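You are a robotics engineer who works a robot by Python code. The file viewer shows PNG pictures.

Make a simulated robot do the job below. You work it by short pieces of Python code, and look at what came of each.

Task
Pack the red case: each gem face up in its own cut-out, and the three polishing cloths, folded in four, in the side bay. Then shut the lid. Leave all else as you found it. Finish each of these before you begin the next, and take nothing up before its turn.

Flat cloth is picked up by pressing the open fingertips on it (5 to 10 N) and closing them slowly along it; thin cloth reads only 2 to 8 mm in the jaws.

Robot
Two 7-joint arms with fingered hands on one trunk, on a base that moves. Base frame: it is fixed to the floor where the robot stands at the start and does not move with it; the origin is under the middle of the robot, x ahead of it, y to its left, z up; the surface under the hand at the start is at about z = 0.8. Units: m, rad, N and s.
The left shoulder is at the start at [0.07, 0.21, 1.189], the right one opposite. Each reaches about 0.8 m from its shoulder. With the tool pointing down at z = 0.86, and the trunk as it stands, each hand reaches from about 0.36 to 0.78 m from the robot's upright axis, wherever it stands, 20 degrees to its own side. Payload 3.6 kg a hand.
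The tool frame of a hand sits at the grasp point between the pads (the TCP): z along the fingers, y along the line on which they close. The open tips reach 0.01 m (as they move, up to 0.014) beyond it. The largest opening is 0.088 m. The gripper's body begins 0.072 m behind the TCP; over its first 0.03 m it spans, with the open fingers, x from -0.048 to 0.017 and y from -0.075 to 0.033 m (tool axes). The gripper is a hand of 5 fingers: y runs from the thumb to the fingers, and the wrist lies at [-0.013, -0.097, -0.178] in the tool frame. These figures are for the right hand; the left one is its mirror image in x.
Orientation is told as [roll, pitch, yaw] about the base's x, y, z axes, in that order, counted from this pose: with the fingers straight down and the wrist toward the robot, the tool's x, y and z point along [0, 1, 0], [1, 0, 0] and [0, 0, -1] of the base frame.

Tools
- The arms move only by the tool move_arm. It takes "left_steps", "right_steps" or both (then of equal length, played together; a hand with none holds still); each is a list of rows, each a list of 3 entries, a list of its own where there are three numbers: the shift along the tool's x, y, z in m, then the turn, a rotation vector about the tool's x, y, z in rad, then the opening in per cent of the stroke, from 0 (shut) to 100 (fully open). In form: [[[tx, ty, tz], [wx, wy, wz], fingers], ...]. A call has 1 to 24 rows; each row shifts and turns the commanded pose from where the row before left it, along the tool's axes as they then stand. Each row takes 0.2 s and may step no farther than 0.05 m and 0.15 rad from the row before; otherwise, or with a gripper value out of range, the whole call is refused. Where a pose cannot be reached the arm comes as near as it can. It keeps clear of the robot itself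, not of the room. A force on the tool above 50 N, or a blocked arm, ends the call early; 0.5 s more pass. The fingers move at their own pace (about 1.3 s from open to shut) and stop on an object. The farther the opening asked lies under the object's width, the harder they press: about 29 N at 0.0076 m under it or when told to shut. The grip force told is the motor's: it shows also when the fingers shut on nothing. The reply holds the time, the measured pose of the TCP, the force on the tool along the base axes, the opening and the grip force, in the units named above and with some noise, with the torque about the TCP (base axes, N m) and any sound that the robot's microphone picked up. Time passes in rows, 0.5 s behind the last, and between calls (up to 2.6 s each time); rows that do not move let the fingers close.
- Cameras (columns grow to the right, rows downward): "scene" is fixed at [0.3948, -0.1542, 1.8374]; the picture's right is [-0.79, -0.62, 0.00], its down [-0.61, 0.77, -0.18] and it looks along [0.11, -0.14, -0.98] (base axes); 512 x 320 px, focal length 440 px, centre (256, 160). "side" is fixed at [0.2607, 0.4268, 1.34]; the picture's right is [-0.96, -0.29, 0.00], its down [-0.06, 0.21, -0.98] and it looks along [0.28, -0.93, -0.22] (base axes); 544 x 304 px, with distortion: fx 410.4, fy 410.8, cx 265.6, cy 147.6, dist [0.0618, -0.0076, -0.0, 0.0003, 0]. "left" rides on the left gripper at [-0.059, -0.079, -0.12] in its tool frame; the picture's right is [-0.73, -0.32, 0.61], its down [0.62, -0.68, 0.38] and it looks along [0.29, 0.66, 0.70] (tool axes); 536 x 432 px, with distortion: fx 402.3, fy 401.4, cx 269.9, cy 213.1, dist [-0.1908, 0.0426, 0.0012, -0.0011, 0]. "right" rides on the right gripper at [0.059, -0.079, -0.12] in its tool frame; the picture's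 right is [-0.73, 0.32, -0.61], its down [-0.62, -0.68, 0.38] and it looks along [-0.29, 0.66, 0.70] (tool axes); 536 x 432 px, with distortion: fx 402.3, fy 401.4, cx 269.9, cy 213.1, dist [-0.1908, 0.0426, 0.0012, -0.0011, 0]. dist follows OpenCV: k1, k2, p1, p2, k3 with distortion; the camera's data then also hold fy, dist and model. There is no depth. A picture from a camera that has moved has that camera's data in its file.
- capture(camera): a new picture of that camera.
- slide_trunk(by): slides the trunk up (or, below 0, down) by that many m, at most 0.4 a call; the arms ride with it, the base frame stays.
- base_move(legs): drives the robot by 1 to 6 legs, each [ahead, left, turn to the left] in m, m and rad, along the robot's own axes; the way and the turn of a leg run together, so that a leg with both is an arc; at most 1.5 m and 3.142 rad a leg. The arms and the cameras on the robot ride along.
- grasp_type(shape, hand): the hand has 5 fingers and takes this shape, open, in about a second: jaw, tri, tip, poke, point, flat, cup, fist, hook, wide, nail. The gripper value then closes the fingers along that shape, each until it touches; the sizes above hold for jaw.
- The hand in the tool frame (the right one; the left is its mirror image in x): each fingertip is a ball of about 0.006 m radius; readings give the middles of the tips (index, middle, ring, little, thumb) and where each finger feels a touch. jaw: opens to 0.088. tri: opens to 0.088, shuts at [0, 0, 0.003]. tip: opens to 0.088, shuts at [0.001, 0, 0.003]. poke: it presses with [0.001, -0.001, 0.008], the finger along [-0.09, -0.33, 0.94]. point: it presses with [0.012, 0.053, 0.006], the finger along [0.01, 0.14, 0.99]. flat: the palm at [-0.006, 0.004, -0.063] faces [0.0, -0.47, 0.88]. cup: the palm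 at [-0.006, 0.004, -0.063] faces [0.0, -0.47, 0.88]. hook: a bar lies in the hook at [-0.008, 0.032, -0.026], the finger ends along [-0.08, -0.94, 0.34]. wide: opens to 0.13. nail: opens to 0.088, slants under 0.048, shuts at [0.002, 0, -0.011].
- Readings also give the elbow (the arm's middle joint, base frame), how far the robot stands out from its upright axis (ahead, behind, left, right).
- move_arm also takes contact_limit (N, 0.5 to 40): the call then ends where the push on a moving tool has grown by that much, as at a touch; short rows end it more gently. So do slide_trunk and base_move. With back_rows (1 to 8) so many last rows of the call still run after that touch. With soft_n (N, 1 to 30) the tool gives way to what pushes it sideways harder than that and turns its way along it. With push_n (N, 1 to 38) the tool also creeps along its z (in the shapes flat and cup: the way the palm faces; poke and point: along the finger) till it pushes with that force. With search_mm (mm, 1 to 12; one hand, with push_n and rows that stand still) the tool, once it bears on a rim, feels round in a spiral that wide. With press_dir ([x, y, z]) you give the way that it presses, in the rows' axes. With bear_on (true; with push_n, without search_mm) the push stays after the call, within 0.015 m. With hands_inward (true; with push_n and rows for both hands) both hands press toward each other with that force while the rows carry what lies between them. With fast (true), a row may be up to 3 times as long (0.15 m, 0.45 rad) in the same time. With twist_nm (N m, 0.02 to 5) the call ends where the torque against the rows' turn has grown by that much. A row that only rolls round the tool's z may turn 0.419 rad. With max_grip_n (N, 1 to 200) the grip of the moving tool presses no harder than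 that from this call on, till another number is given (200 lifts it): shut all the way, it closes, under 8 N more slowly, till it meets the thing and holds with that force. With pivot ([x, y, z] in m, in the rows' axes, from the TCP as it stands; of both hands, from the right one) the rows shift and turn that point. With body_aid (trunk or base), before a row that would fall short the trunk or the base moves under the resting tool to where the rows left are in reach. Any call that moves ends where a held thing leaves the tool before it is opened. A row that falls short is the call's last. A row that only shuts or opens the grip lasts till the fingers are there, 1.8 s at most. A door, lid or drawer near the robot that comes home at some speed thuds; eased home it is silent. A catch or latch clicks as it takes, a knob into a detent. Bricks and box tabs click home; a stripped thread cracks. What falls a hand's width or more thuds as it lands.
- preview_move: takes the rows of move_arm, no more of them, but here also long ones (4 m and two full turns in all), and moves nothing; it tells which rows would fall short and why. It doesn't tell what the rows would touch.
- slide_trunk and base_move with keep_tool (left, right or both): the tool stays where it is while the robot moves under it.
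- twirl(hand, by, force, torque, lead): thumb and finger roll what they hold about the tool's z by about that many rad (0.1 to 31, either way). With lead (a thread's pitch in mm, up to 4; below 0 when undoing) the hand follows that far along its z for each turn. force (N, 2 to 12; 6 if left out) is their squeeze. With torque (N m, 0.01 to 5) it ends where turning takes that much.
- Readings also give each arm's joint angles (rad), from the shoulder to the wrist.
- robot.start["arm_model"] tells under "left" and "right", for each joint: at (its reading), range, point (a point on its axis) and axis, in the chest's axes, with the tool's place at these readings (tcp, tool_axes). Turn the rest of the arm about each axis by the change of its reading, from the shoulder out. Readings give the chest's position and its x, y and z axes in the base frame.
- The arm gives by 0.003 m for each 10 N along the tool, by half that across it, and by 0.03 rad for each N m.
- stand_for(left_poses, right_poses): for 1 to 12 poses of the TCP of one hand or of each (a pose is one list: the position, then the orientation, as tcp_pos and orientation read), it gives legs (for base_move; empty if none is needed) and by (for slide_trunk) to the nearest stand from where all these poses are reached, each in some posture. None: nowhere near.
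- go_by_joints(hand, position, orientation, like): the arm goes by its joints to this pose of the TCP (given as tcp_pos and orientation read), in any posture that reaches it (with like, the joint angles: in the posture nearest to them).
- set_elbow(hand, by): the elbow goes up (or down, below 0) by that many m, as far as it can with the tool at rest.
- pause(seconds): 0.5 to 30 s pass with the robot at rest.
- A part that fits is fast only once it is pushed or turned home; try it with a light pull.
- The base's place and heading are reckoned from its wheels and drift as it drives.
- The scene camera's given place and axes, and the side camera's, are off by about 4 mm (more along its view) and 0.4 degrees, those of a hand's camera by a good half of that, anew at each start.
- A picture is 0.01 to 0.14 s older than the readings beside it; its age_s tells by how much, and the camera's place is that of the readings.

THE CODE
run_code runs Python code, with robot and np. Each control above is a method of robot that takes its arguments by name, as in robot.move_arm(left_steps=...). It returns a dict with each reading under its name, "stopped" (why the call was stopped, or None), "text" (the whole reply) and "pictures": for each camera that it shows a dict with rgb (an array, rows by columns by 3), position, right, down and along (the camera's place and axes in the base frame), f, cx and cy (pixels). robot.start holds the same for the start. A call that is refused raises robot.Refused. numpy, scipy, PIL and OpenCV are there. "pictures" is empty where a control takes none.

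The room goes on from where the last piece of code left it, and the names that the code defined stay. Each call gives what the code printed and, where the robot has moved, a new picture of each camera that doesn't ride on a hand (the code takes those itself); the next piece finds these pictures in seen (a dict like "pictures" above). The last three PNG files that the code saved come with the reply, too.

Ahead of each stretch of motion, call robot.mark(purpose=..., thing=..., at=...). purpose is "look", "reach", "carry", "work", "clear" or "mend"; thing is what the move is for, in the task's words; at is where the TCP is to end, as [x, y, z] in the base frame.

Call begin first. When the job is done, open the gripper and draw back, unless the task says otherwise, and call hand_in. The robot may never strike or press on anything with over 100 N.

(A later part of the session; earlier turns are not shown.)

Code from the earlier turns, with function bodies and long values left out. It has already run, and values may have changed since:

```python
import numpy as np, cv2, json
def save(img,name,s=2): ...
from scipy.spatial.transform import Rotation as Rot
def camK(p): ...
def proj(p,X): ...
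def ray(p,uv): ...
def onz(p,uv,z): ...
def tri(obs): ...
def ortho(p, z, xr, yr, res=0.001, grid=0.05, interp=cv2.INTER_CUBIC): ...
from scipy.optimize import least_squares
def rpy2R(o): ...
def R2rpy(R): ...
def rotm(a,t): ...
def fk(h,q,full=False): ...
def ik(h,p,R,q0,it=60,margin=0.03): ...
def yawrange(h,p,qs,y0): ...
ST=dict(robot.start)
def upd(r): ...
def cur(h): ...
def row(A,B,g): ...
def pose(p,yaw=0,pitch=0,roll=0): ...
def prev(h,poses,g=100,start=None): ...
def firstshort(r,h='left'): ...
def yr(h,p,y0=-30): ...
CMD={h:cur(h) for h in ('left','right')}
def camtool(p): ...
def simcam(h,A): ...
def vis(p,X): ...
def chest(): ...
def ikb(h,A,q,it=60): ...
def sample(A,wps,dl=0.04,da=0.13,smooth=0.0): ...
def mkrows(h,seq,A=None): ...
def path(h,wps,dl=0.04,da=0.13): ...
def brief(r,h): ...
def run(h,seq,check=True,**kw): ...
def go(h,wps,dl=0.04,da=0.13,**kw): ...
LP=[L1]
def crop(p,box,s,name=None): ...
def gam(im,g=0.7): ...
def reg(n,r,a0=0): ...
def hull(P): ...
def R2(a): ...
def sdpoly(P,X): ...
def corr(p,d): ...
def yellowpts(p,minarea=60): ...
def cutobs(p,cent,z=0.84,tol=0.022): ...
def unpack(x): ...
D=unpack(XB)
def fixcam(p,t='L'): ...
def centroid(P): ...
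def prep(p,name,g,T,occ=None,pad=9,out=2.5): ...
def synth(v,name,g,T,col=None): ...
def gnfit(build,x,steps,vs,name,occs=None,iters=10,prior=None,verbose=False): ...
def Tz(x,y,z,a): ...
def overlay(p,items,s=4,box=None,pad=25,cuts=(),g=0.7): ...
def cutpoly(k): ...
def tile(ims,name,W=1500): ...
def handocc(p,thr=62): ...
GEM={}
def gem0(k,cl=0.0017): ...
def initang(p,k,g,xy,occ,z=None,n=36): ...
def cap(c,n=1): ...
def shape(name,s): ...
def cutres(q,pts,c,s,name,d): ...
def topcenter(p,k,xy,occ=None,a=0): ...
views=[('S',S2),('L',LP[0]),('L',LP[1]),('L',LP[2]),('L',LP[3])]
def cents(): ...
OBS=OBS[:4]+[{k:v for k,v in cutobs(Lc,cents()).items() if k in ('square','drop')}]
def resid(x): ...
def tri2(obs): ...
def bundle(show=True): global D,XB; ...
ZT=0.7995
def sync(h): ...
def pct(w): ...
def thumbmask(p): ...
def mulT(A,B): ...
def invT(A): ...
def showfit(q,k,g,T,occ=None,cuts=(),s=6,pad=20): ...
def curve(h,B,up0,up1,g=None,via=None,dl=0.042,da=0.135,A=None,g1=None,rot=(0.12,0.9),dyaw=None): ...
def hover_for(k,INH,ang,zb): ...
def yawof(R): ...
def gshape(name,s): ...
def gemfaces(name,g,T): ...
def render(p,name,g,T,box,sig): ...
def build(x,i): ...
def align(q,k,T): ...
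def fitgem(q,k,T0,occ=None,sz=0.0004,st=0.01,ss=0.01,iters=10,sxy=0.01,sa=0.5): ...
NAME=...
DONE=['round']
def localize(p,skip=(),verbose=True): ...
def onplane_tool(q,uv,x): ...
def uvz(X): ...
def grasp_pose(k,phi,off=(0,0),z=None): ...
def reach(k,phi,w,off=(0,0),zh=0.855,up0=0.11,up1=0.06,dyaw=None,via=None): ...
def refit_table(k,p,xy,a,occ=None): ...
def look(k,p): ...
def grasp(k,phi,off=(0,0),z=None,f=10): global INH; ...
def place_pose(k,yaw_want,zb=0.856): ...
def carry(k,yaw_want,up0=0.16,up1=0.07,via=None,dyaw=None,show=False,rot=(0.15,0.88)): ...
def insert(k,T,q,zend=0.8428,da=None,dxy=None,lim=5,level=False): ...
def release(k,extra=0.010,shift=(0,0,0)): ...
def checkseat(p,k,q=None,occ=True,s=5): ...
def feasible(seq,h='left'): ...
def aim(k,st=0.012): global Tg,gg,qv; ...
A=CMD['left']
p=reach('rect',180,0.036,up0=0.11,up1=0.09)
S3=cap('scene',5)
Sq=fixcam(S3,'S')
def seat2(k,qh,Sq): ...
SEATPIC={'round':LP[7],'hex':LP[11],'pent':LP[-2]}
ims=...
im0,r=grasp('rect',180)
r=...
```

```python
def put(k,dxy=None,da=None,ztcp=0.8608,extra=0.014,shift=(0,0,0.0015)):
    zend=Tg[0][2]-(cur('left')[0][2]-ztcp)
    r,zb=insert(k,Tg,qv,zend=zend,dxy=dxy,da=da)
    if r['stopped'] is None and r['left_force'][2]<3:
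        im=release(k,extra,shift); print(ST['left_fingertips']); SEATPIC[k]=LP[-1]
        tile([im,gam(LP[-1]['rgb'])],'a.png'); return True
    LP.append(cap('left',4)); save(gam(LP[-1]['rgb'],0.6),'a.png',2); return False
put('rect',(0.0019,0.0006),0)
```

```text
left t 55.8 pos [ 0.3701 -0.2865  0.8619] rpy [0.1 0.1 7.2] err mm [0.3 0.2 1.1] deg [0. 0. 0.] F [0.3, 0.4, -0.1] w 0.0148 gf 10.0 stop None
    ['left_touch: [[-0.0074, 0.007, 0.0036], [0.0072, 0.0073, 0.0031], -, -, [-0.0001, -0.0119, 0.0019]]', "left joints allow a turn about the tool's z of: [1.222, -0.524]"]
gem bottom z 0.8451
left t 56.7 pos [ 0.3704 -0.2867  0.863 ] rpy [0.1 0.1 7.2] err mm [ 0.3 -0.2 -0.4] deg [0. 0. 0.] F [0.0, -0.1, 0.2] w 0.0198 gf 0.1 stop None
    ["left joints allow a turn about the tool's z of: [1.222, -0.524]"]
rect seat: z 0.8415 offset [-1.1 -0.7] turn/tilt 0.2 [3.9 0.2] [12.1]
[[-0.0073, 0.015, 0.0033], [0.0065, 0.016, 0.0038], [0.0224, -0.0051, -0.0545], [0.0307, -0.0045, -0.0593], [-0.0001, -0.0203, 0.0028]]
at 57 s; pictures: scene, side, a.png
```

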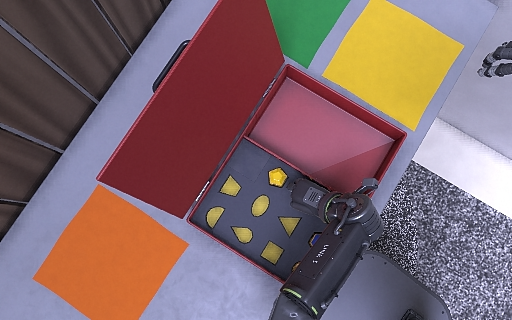

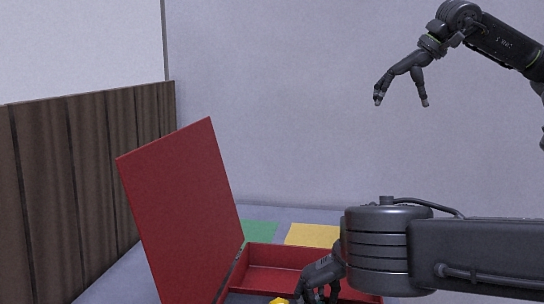

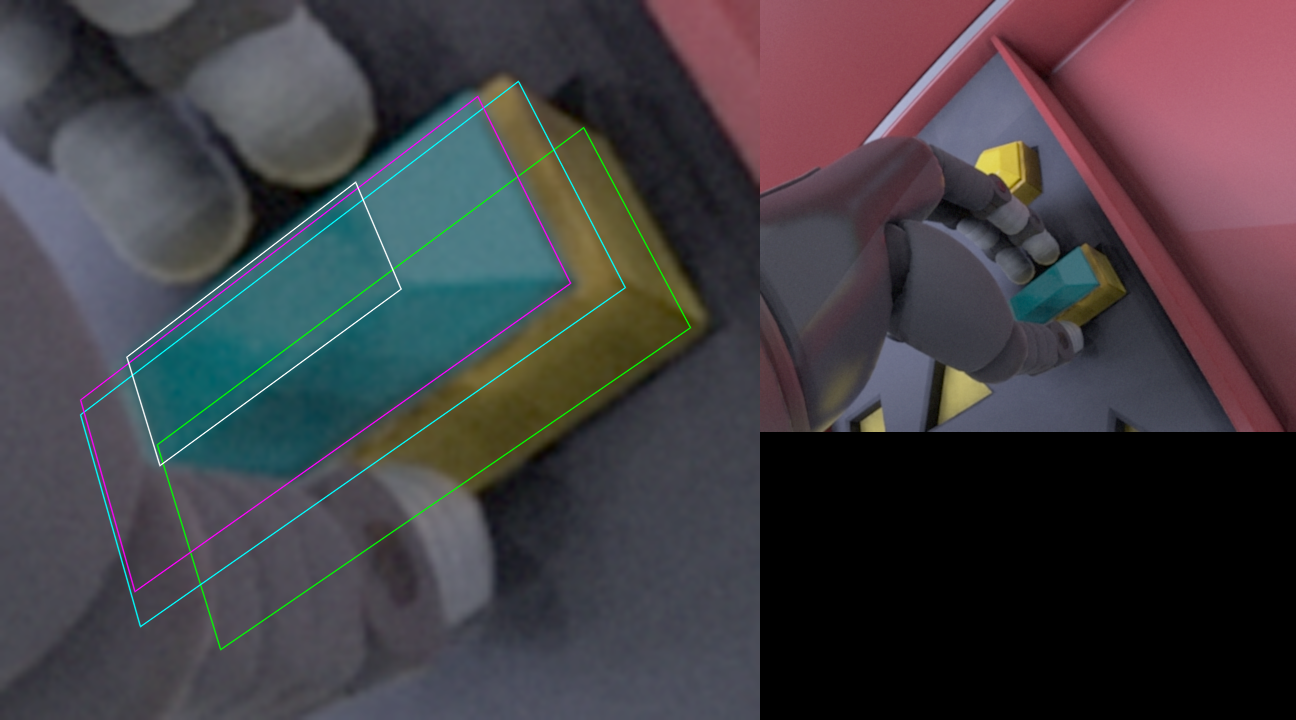

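```python
p=reach('drop',-90,0.045,off=(-0.005,0),up0=0.11,up1=0.09)
if p is not None: look('drop',p); print(ST['left_joint angles'])
```

```text
left t 61.4 pos [0.4013 0.1338 0.8556] rpy [ -0.1   0.  -79.2] err mm [-0.8 -0.4  0.6] deg [-0.   0.1  0.2] F [0.2, 1.7, 0.8] w 0.043 gf 0.1 stop None
    ["left joints allow a turn about the tool's z of: [0.873, -0.524]"]
drop [0.4073 0.1336 0.7994] 8.3 scale 1.019 [7.0]
[1.426, 1.012, -1.876, 1.372, 2.29, -0.897, -1.401]
at 61 s; pictures: scene, side, a.png
```

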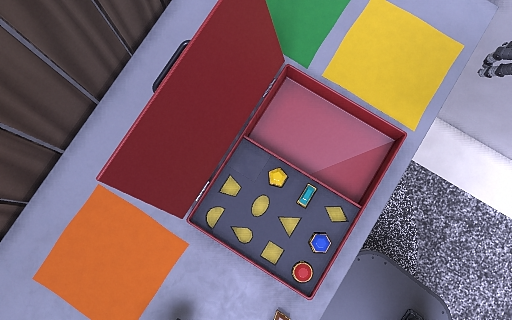

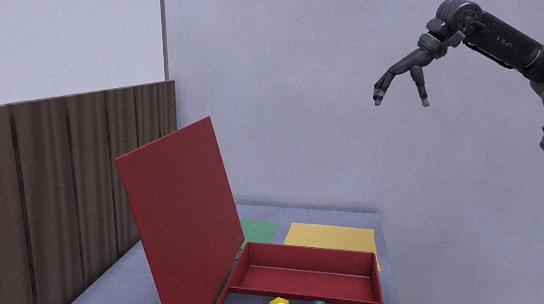

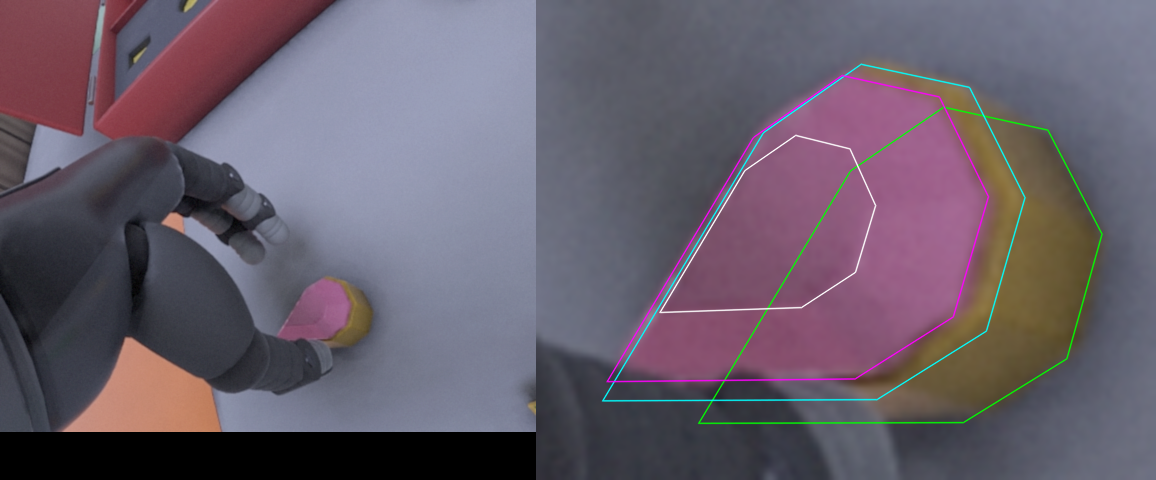

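```python
_shape3=shape
def shape(name,s):
    if name=='drop' and len(s)==7:
        return np.array([[s[0],0],[s[1],s[2]],[s[3],s[4]],[s[5],s[6]],[s[5],-s[6]],[s[3],-s[4]],[s[1],-s[2]]])
    return _shape3(name,s)
obs=[]
for i,((t,p_),o) in enumerate(zip(views,OBS)):
    if 'drop' in o: obs.append((corr(fixcam(p_,t),D['pv'][i]),o['drop']))
print([len(o[1]) for o in obs])
P0=shape('drop',D['cut']['drop'][1]); s0=np.r_[P0[0,0],P0[1],P0[2],P0[3]]; c0=D['cut']['drop'][0]
f=lambda x:np.concatenate([cutres(q_,pts,c0+R2(D['th'])@[0,x[7]],x[:7],'drop',D)/0.3 for q_,pts in obs]+[(x-np.r_[s0,0])/0.003])
s=least_squares(f,np.r_[s0,0],loss='soft_l1',x_scale=0.001); print(s0*1000,s.x*1000,np.std(f(np.r_[s0,0])),np.std(s.fun))
D['cut']['drop']=(c0+R2(D['th'])@[0,s.x[7]],s.x[:7])
def inset(P,d):
    E=np.roll(P,-1,0)-P; N=np.c_[E[:,1],-E[:,0]]; N/=np.linalg.norm(N,axis=1,keepdims=True); o=(N*P).sum(1)-d
    return np.array([np.linalg.solve([N[i-1],N[i]],[o[i-1],o[i]]) for i in range(len(P))])
Pg=inset(shape('drop',s.x[:7]),0.0009); GEM['drop']['g']['s']=np.r_[Pg[0,0],Pg[1],Pg[2],Pg[3]]; print(GEM['drop']['g']['s']*1000, centroid(Pg))
ims=[refit_table('drop',LP[2],GEM['drop']['T'][0],yawof(GEM['drop']['T'][1])),refit_table('drop',p,GEM['drop']['T'][0],yawof(GEM['drop']['T'][1]),occ=thumbmask(fixcam(p)))]
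ims.append(overlay(obs[-1][0],[],6,cuts=['drop'],pad=10))
tile(ims,'a.png',1900)
```

```text
[50, 81, 86, 57, 145]
[ 29.6519   1.3535  15.3388 -11.3535  15.3388 -20.3388   6.3535] [ 30.0731  -0.7819  16.1686 -12.6535  14.7966 -20.1397   6.3611   0.0012] 1.0630724860106104 0.8562679450620424
[ 28.1341  -0.9541  15.2427 -12.2086  13.942  -19.2397   6.0194] [-0.0004  0.    ]
drop [0.4069 0.1352 0.7996] 10.4 scale 0.992 [6.3]
drop [0.4071 0.1338 0.7997] 8.3 scale 1.013 [6.2]
at 61 s; pictures: a.png
```

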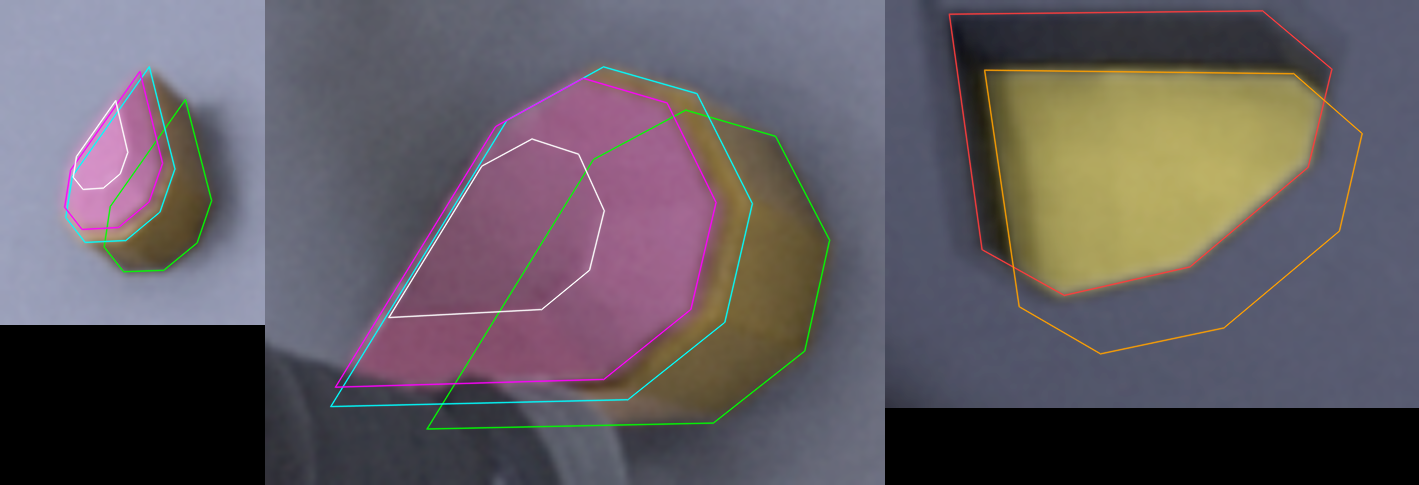

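```python
im0,r=grasp('drop',-90,off=(-0.006,0))
if r['left_gripper_force']>6 and r['left_grip_width']>0.018:
    r=carry('drop',-84,up0=0.14,up1=0.10)
    if r: tile([im0,aim('drop'),gam(LP[-1]['rgb'])],'a.png',1900)
```

```text
left t 64.1 pos [0.4011 0.133  0.8168] rpy [  0.1   0.2 -81.8] err mm [-0.   0.1 -0.2] deg [ 0.2 -0.1 -0.1] F [0.9, 1.9, 0.7] w 0.0223 gf 10.1 stop None
    ['left_mean force: [0.75, 1.65, 0.66]', 'left_touch: [[-0.0079, 0.0108, 0.0032], [0.0056, 0.0124, 0.0033], -, -, [0.0016, -0.0168, 0.0029]]', 'right_mean force: [-0.26, -0.79, 0.51]', "left joints allow a turn about the tool's z of: [0.698, -0.698]"]
[[-0.0081, 0.0152, 0.0023], [0.0078, 0.0151, 0.0031], [0.0205, -0.0055, -0.051], [0.0301, -0.0069, -0.056], [0.0016, -0.0211, 0.002]]
in hand [ 5.3427 -2.335  16.8123] moved [-0.8854  2.1893  0.305 ] [ 0.8128  0.3915 -3.1745] [7.3]
left t 67.2 pos [ 0.4214 -0.135   0.8731] rpy [  0.1   0.  -80.8] err mm [ 0.1 -0.5  0.3] deg [ 0.  -0.1 -0.2] F [0.6, 1.2, 0.5] w 0.0205 gf 9.7 stop None
    ['left_touch: [[-0.0072, 0.0105, 0.0043], [0.006, 0.0125, 0.0041], -, -, [-0.0004, -0.0169, 0.0021]]', "left joints allow a turn about the tool's z of: [0.873, -0.175]"]
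localize ['tri', 'square', 'oval', 'half'] [ 0.39  0.5   0.67 -0.16  2.92 -1.27] rms 0.55
from the grasp: correct by [-0.7431  0.6378] 0.2 tilt [ 0.1778 -0.5182]
gem [ 0.4268 -0.1322  0.856 ] shift in hand [-0.1639 -0.3957  0.2835] [ 0.456  -0.056   0.2132] [7.2]
correct by [-0.5922  0.9222] 0.0 tilt [ 0.1246 -0.9736]
at 67 s; pictures: scene, side, a.png
```

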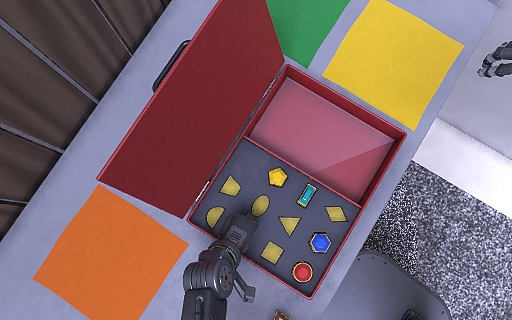

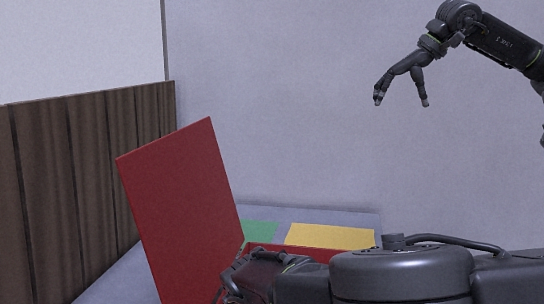

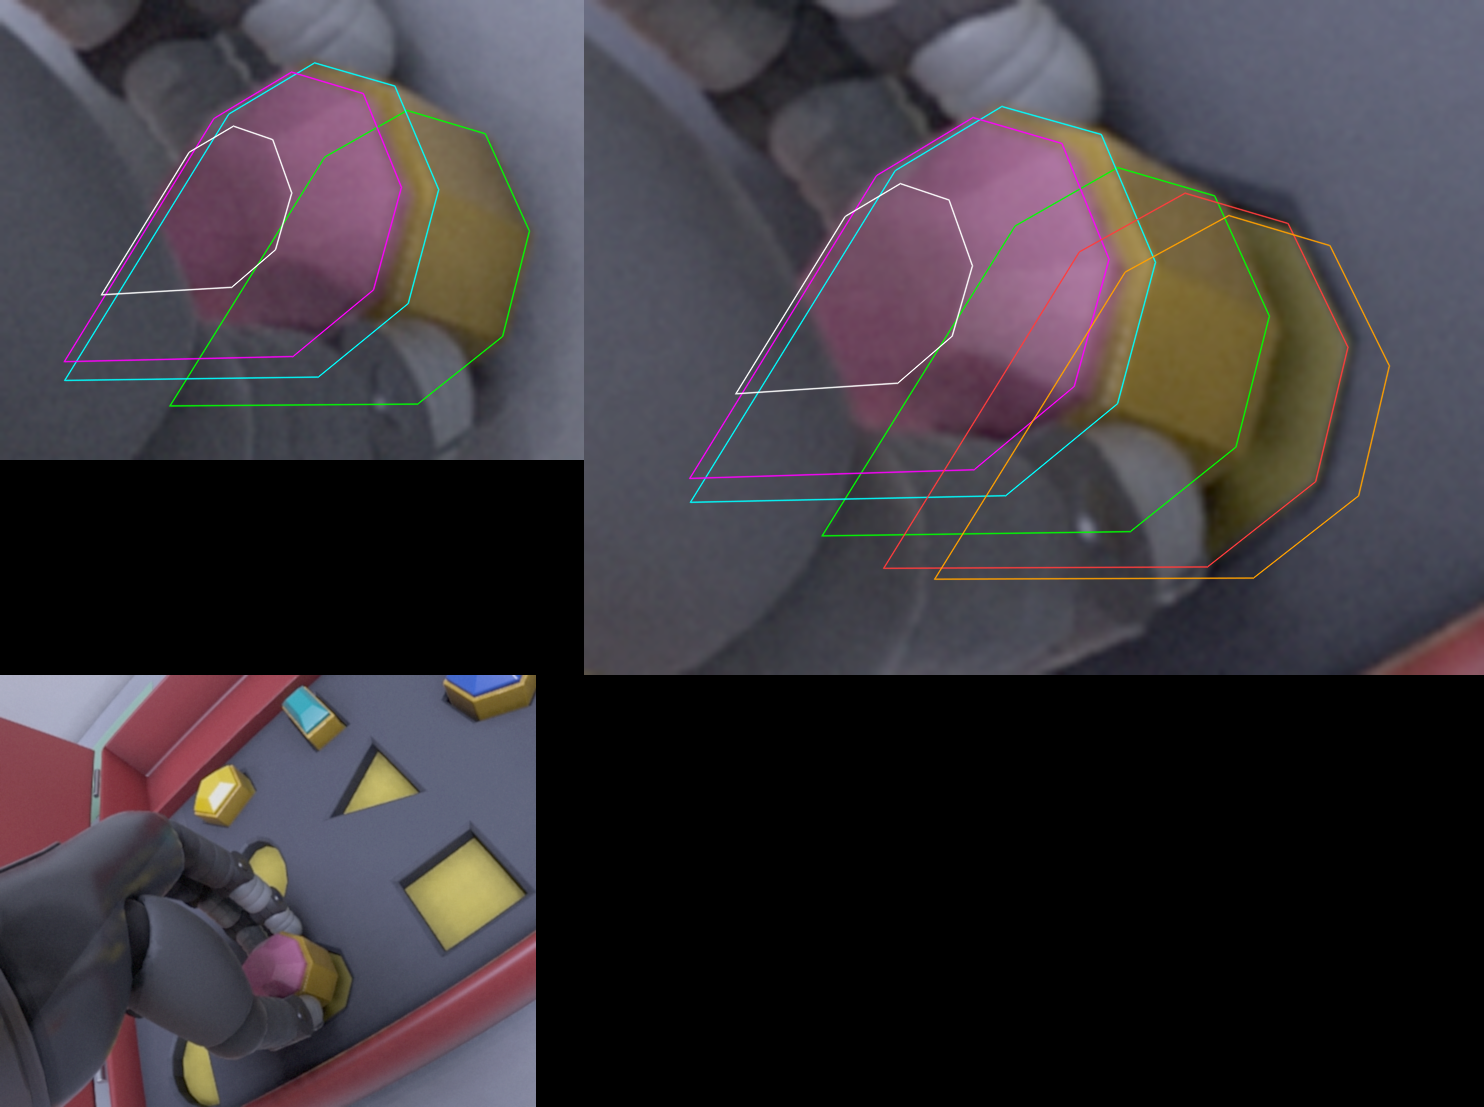

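```python
def release(k,extra=0.010,shift=(0,0,0)):
    sync('left'); w=ST['left_grip_width']
    robot.mark(purpose='clear',thing=NAME[k],at=[float(v) for v in CMD['left'][0]+[0,0,0.03]])
    B=(CMD['left'][0]+np.array(shift),CMD['left'][1])
    r=run('left',[(B,pct(w+extra)),(B,pct(w+extra))]); DONE.append(k)
    LP.append(cap('left',4)); return checkseat(LP[-1],k)
put('drop',(-0.0005,0.0007),0.1,extra=0.012,shift=(0,-0.0015,0.0015))
```

```text
left t 68.5 pos [ 0.4215 -0.1335  0.8615] rpy [  0.1   0.  -80.8] err mm [0.6 0.8 0.7] deg [-0.  -0.  -0.1] F [-0.4, -0.8, 0.1] w 0.0205 gf 9.7 stop None
    ['left_touch: [[-0.0073, 0.0119, 0.0044], [0.0063, 0.0121, 0.0039], -, -, [0.0002, -0.0174, 0.0026]]', "left joints allow a turn about the tool's z of: [1.047, -0.175]"]
gem bottom z 0.8444
left t 69.6 pos [ 0.4214 -0.1348  0.8631] rpy [  0.1   0.  -80.8] err mm [-0.1  0.2  0.1] deg [0. 0. 0.] F [0.2, -0.1, 0.0] w 0.0329 gf 0.1 stop None
    ["left joints allow a turn about the tool's z of: [1.047, -0.175]"]
drop seat: z 0.8407 offset [-1.6 -0.2] turn/tilt 1.7 [3.6 1.7] [9.5]
[[-0.0077, 0.0219, 0.0038], [0.0072, 0.0227, 0.0035], [0.021, -0.0045, -0.0533], [0.0311, -0.0057, -0.0578], [0.0011, -0.0254, 0.0018]]
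at 70 s; pictures: scene, side, a.png
```

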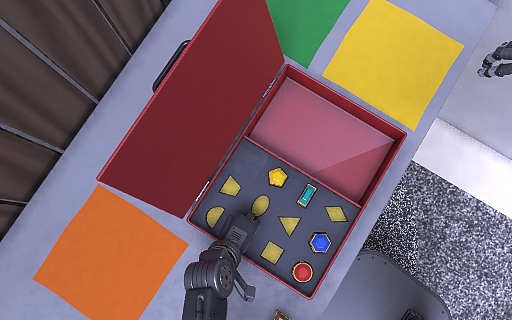

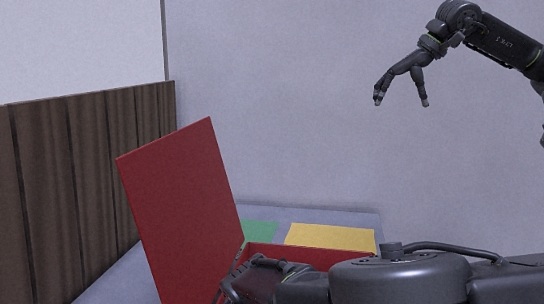

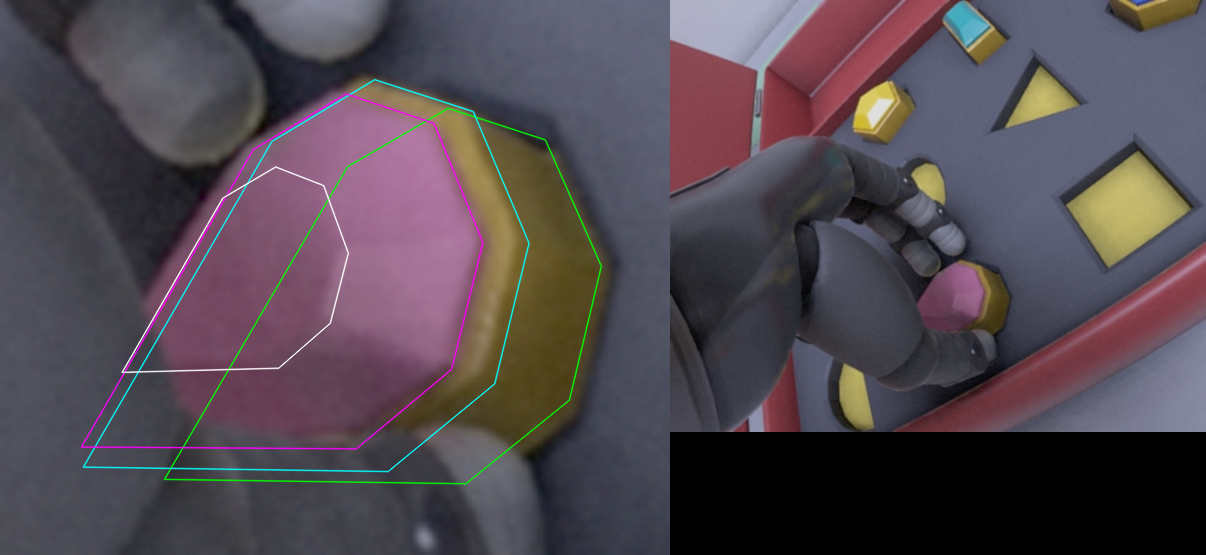

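```python
p=reach('square',-90,0.05,up0=0.13,up1=0.09)
if p is not None: look('square',p); print(ST['left_joint angles'])
```

```text
left t 73.7 pos [0.3969 0.2792 0.8537] rpy [  0.1  -0.1 -26.3] err mm [-3.  -0.6 -1.3] deg [ 0.1 -0.2  0.5] F [0.2, -0.5, -0.2] w 0.0479 gf 0.0 stop None
    ["left joints allow a turn about the tool's z of: [1.047, 0.0]"]
square [0.4004 0.279  0.7994] 62.3 scale 1.001 [6.4]
[1.55, 1.306, -2.073, 1.473, 2.039, -0.459, -0.625]
at 74 s; pictures: scene, side, a.png
```

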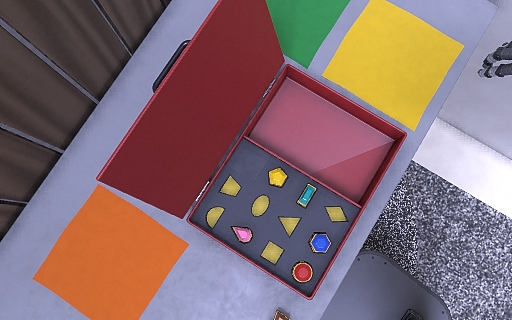

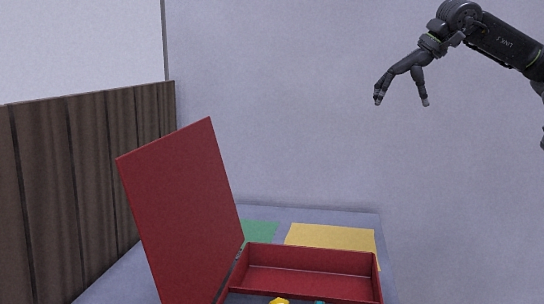

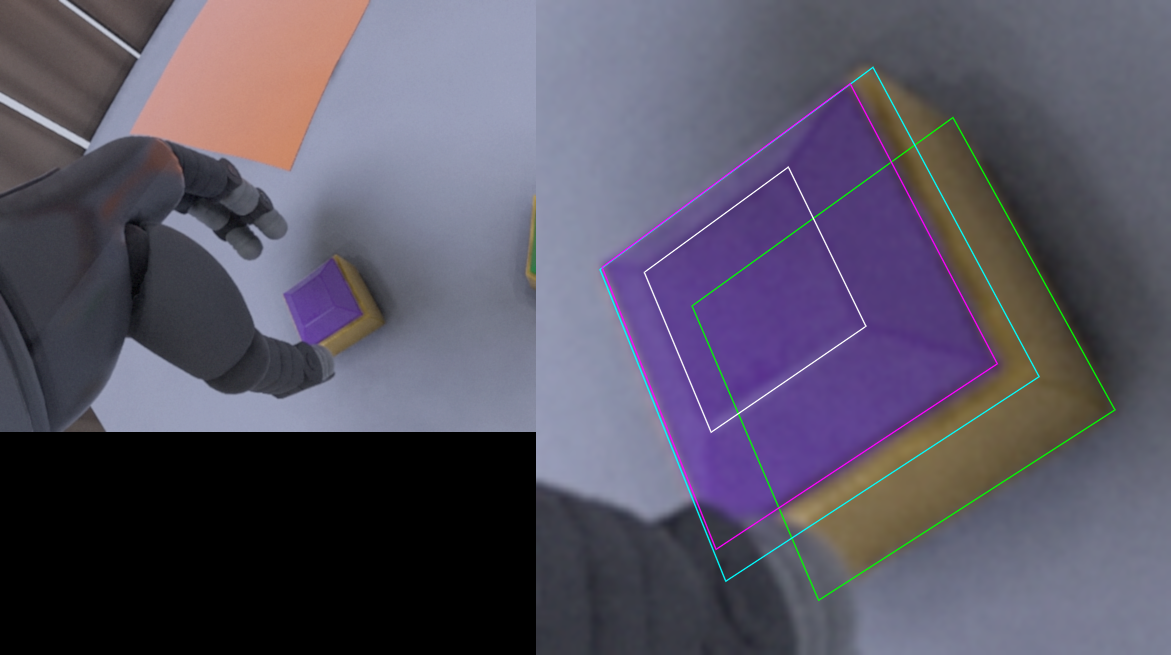

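```python
im0,r=grasp('square',-90,off=(0,-0.0012))
if r['left_gripper_force']>6 and r['left_grip_width']>0.022:
    r=carry('square',6,up0=0.13,up1=0.15)
    if r: tile([im0,aim('square'),gam(LP[-1]['rgb'])],'a.png',1900)
```

```text
left t 76.4 pos [0.4013 0.2776 0.817 ] rpy [ -0.4   0.2 -27.8] err mm [-0.2 -0.9  0. ] deg [-0.2  0.4 -0.1] F [-0.2, -0.4, -0.1] w 0.0299 gf 10.2 stop None
    ['left_mean force: [-0.05, -0.53, -0.29]', 'left_touch: [[-0.0071, 0.017, 0.0031], [0.0072, 0.0179, 0.0037], -, -, [0.0, -0.017, 0.002]]', 'right_mean force: [-0.02, -0.27, 0.46]', "left joints allow a turn about the tool's z of: [1.047, 0.0]"]
[[-0.007, 0.0212, 0.0041], [0.0065, 0.0211, 0.0029], [0.0207, -0.006, -0.0517], [0.0304, -0.0065, -0.0564], [0.0001, -0.022, 0.0013]]
in hand [ 1.3289  0.3332 17.6682] moved [ 1.6921 -0.6816 -0.0445] [0.8595 0.0786 0.6039] [7.0]
left t 80.5 pos [ 0.3498 -0.141   0.8728] rpy [-0.1 -0.2  5.4] err mm [-0.6  0.2 -0.9] deg [-0.1 -0.2 -0.3] F [0.0, -0.7, -0.9] w 0.0299 gf 10.4 stop None
    ['left_touch: [[-0.0073, 0.0175, 0.0037], [0.0073, 0.0166, 0.0029], -, -, [0.0006, -0.0185, 0.0023]]', "left joints allow a turn about the tool's z of: [1.222, -1.745]"]
localize ['trap', 'oval', 'half', 'tri'] [ 0.37  0.27  0.22 -1.39  0.13  0.39] rms 0.28
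from the grasp: correct by [ 0.4539 -0.0188] 0.4 tilt [ 0.0568 -0.975 ]
gem [ 0.3497 -0.1402  0.8553] shift in hand [-0.2324 -0.2165  0.6026] [-0.5782  0.6977 -0.6203] [8.2]
correct by [0.8549 0.3379] 1.0 tilt [ 0.747  -0.4012]
at 80 s; pictures: scene, side, a.png
```

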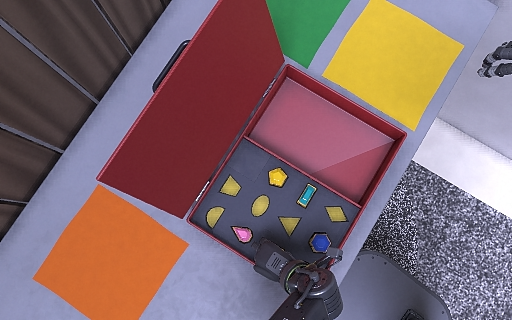

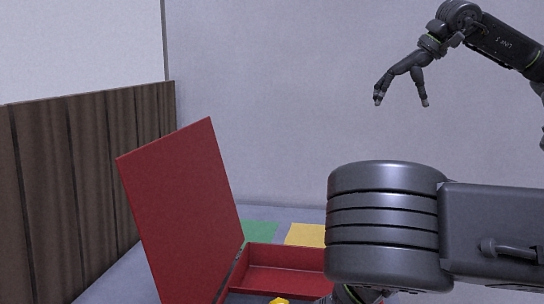

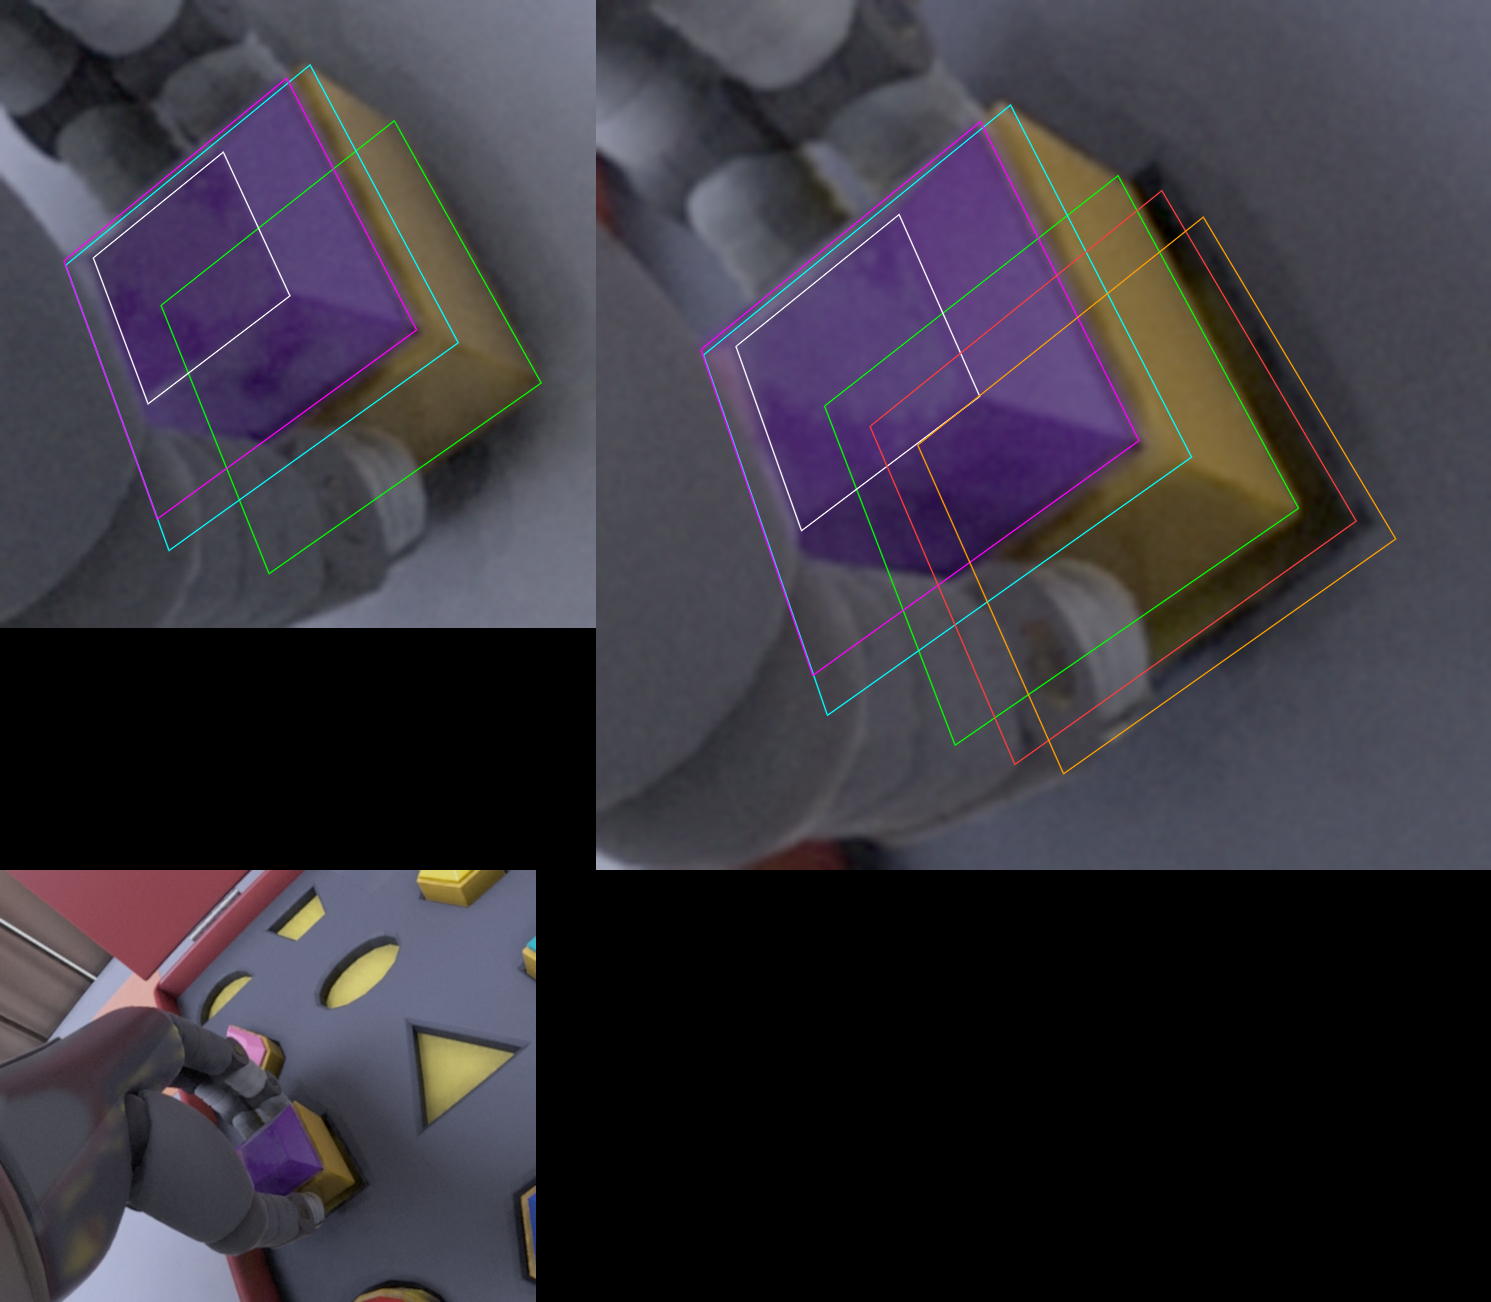

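```python
put('square',(0.0007,0.0003),0.8,extra=0.013)
pp_=[x for x in LP if np.linalg.norm(x['tool'][0]-[0.2444,0.1128,0.8548])<0.003][0]
q=fixcam(pp_); oc=thumbmask(q); xy=onz(q,(155,392),ZT+0.02)[0]; print(xy)
a=initang(dict(q,rgb=gam(q['rgb'],0.7)),'rhomb',GEM['rhomb']['g'],xy,oc)
ims=[refit_table('rhomb',pp_,xy,a,oc)]
ims.append(overlay(fixcam(LP[1]),[('rhomb',GEM['rhomb']['g'],GEM['rhomb']['T'])],6))
tile(ims,'b.png')
```

```text
left t 81.8 pos [ 0.3512 -0.1403  0.8616] rpy [ 0.  -0.1  6.5] err mm [0.7 0.4 0.8] deg [0.1 0.1 0.3] F [-0.4, -0.4, 0.0] w 0.0299 gf 10.3 stop None
    ['left_touch: [[-0.0078, 0.0163, 0.0028], [0.0068, 0.0169, 0.003], -, -, [0.0008, -0.0184, 0.0017]]', "left joints allow a turn about the tool's z of: [1.222, -1.745]"]
gem bottom z 0.8441
left t 82.8 pos [ 0.3514 -0.1402  0.863 ] rpy [ 0.  -0.1  6.5] err mm [ 0.2  0.1 -0.1] deg [0. 0. 0.] F [-0.3, -0.2, 0.0] w 0.0401 gf 0.1 stop None
    ["left joints allow a turn about the tool's z of: [1.222, -1.745]"]
square seat: z 0.8409 offset [ 0.1 -0.4] turn/tilt 0.4 [-0.9  0.7] [8.5]
[[-0.0075, 0.0267, 0.0034], [0.0073, 0.0271, 0.0026], [0.0204, -0.0062, -0.0535], [0.031, -0.0048, -0.0576], [0.0011, -0.0275, 0.0028]]
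[0.3126 0.2133 0.8195]
rhomb [0.3141 0.2129 0.7993] 52.4 scale 0.903 [29.1]
at 83 s; pictures: scene, side, a.png, b.png
```

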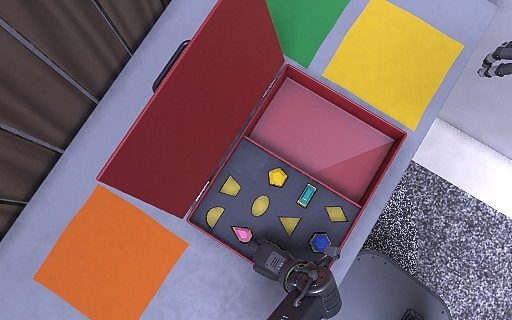

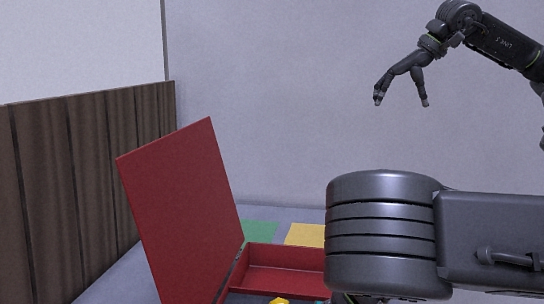

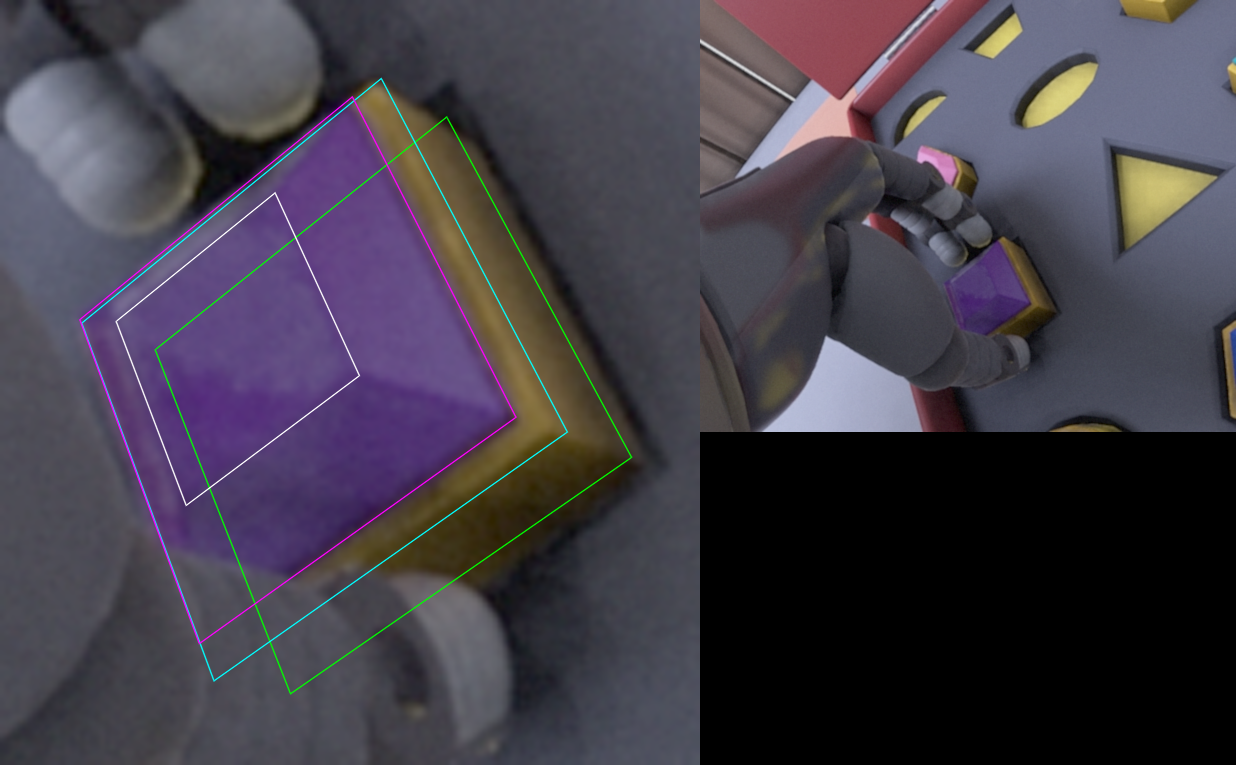

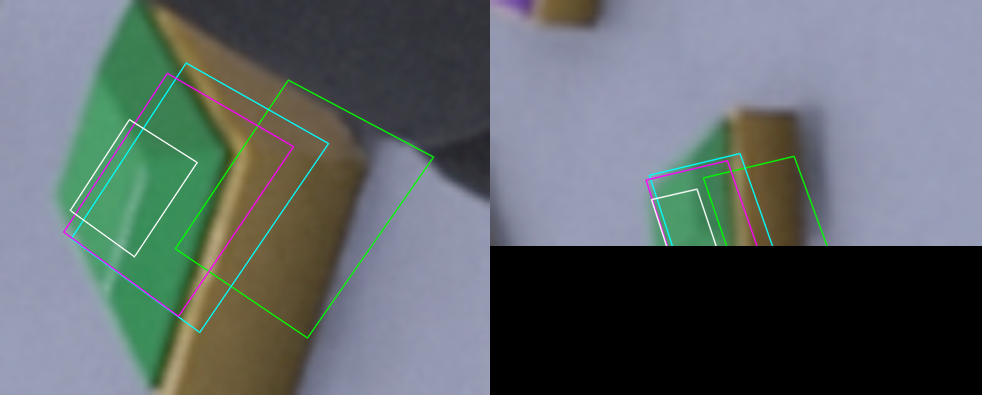

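```python
V=onz(q,[(149,350),(170,381),(152,433),(133,391)],ZT+0.018); print(V)
d=V[0]-V[2]; a=np.arctan2(d[1],d[0]); xy=(V[0]+V[2])/2
ims=[refit_table('rhomb',pp_,xy,a,oc)]
ims.append(overlay(fixcam(LP[1]),[('rhomb',GEM['rhomb']['g'],GEM['rhomb']['T'])],6))
tile(ims,'b.png')
```

```text
[[0.3395 0.2013 0.8175]
 [0.3085 0.2016 0.8175]
 [0.2991 0.2329 0.8175]
 [0.3329 0.2291 0.8175]]
rhomb [0.3188 0.2159 0.7997] -36.7 scale 1.017 [11.8]
at 83 s; pictures: b.png
```

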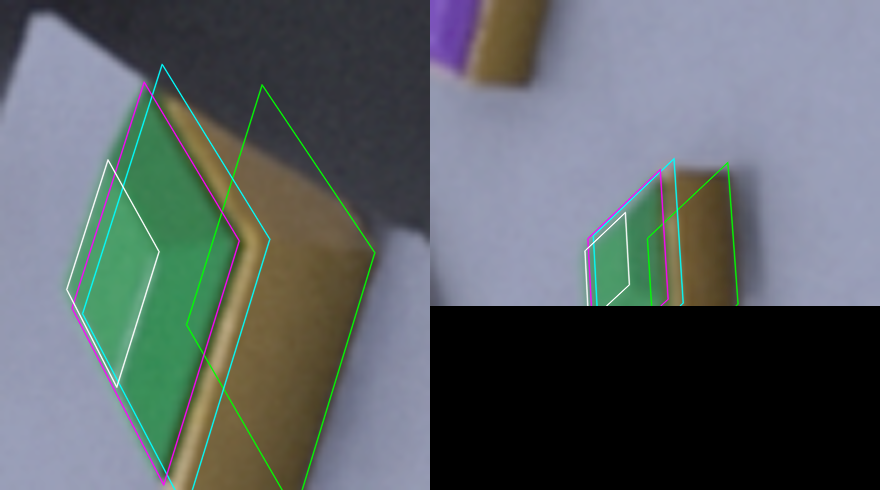

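```python
p=reach('rhomb',-56.3,0.045,off=(0.0023,0.0001),up0=0.15,up1=0.09)
if p is not None: look('rhomb',p); print(ST['left_joint angles'])
```

```text
left t 87.4 pos [0.3195 0.2151 0.8553] rpy [  0.    0.2 -93.1] err mm [-1.2  0.5  0.3] deg [ 0.2 -0.  -0.1] F [0.2, 1.3, 0.8] w 0.0441 gf 0.0 stop None
    ["left joints allow a turn about the tool's z of: [1.047, -0.873]"]
rhomb [0.3177 0.2147 0.7994] -37.5 scale 0.991 [6.5]
[1.566, 1.229, -2.084, 1.454, 2.372, -1.075, -1.785]
at 87 s; pictures: scene, side, a.png
```

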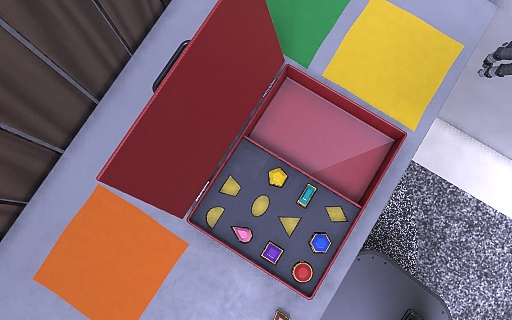

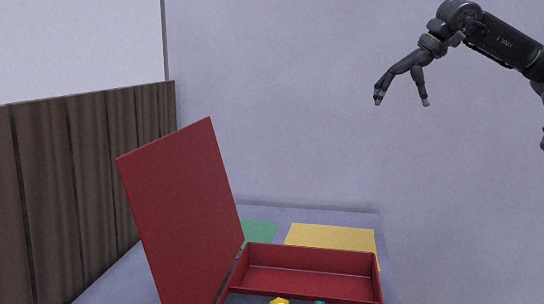

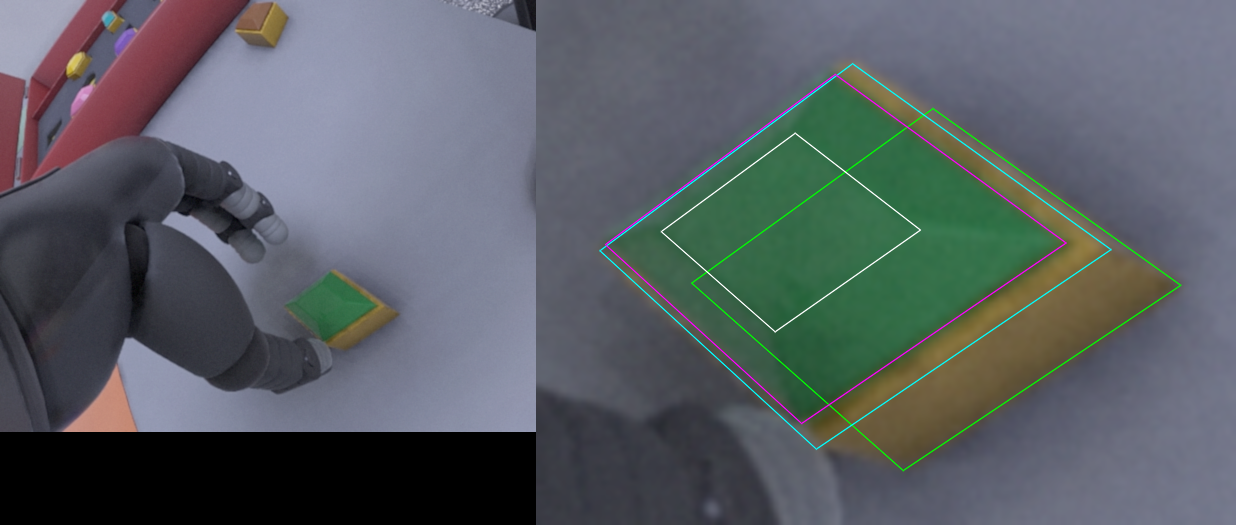

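```python
im0,r=grasp('rhomb',-56.3,off=(0.0023,0.0001))
if r['left_gripper_force']>6 and r['left_grip_width']>0.018:
    r=carry('rhomb',-50,up0=0.13,up1=0.12)
    if r: tile([im0,aim('rhomb'),gam(LP[-1]['rgb'])],'a.png',1900)
```

```text
left t 90.1 pos [0.3201 0.2124 0.8162] rpy [  0.3  -0.2 -93.6] err mm [ 0.5 -1.  -0.8] deg [-0.2 -0.3  0.2] F [0.1, 1.1, 0.7] w 0.025 gf 10.6 stop None
    ['left_mean force: [0.29, 1.28, 0.68]', 'left_touch: [[-0.0067, 0.0137, 0.0029], [0.0076, 0.0134, 0.0029], -, -, [0.0004, -0.0154, 0.0034]]', 'right_mean force: [0.02, -0.8, -0.2]', "left joints allow a turn about the tool's z of: [1.571, -0.873]"]
[[-0.006, 0.0173, 0.0034], [0.0076, 0.0191, 0.0037], [0.021, -0.0063, -0.0509], [0.0304, -0.0063, -0.0564], [-0.0005, -0.02, 0.0028]]
in hand [-2.5932 -1.2066 16.4662] moved [ 0.0127 -1.1544  0.3417] [0.5823 0.1173 0.3138] [9.2]
left t 94.4 pos [ 0.2926 -0.2951  0.8715] rpy [ -0.1   0.4 -50.2] err mm [-0.6 -0.3 -1. ] deg [ 0.2  0.3 -0.2] F [-0.1, 0.9, 0.5] w 0.0256 gf 10.4 stop None
    ['left_touch: [[-0.0062, 0.0137, 0.0034], [0.0071, 0.0141, 0.0024], -, -, [0.0014, -0.0165, 0.0023]]', "left joints allow a turn about the tool's z of: [0.524, -1.222]"]
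localize ['oval', 'tri'] [ 0.39 -0.07  0.09 -0.35  0.25 -0.41] rms 0.36
from the grasp: correct by [0.872  0.4124] 0.2 tilt [ 1.156  -0.5021]
gem [ 0.2908 -0.2953  0.855 ] shift in hand [1.0934 0.7458 0.1354] [-0.2804 -0.4854 -1.4972] [8.7]
correct by [-0.3423 -0.2708] 1.7 tilt [ 0.6609 -0.2454]
at 94 s; pictures: scene, side, a.png
```

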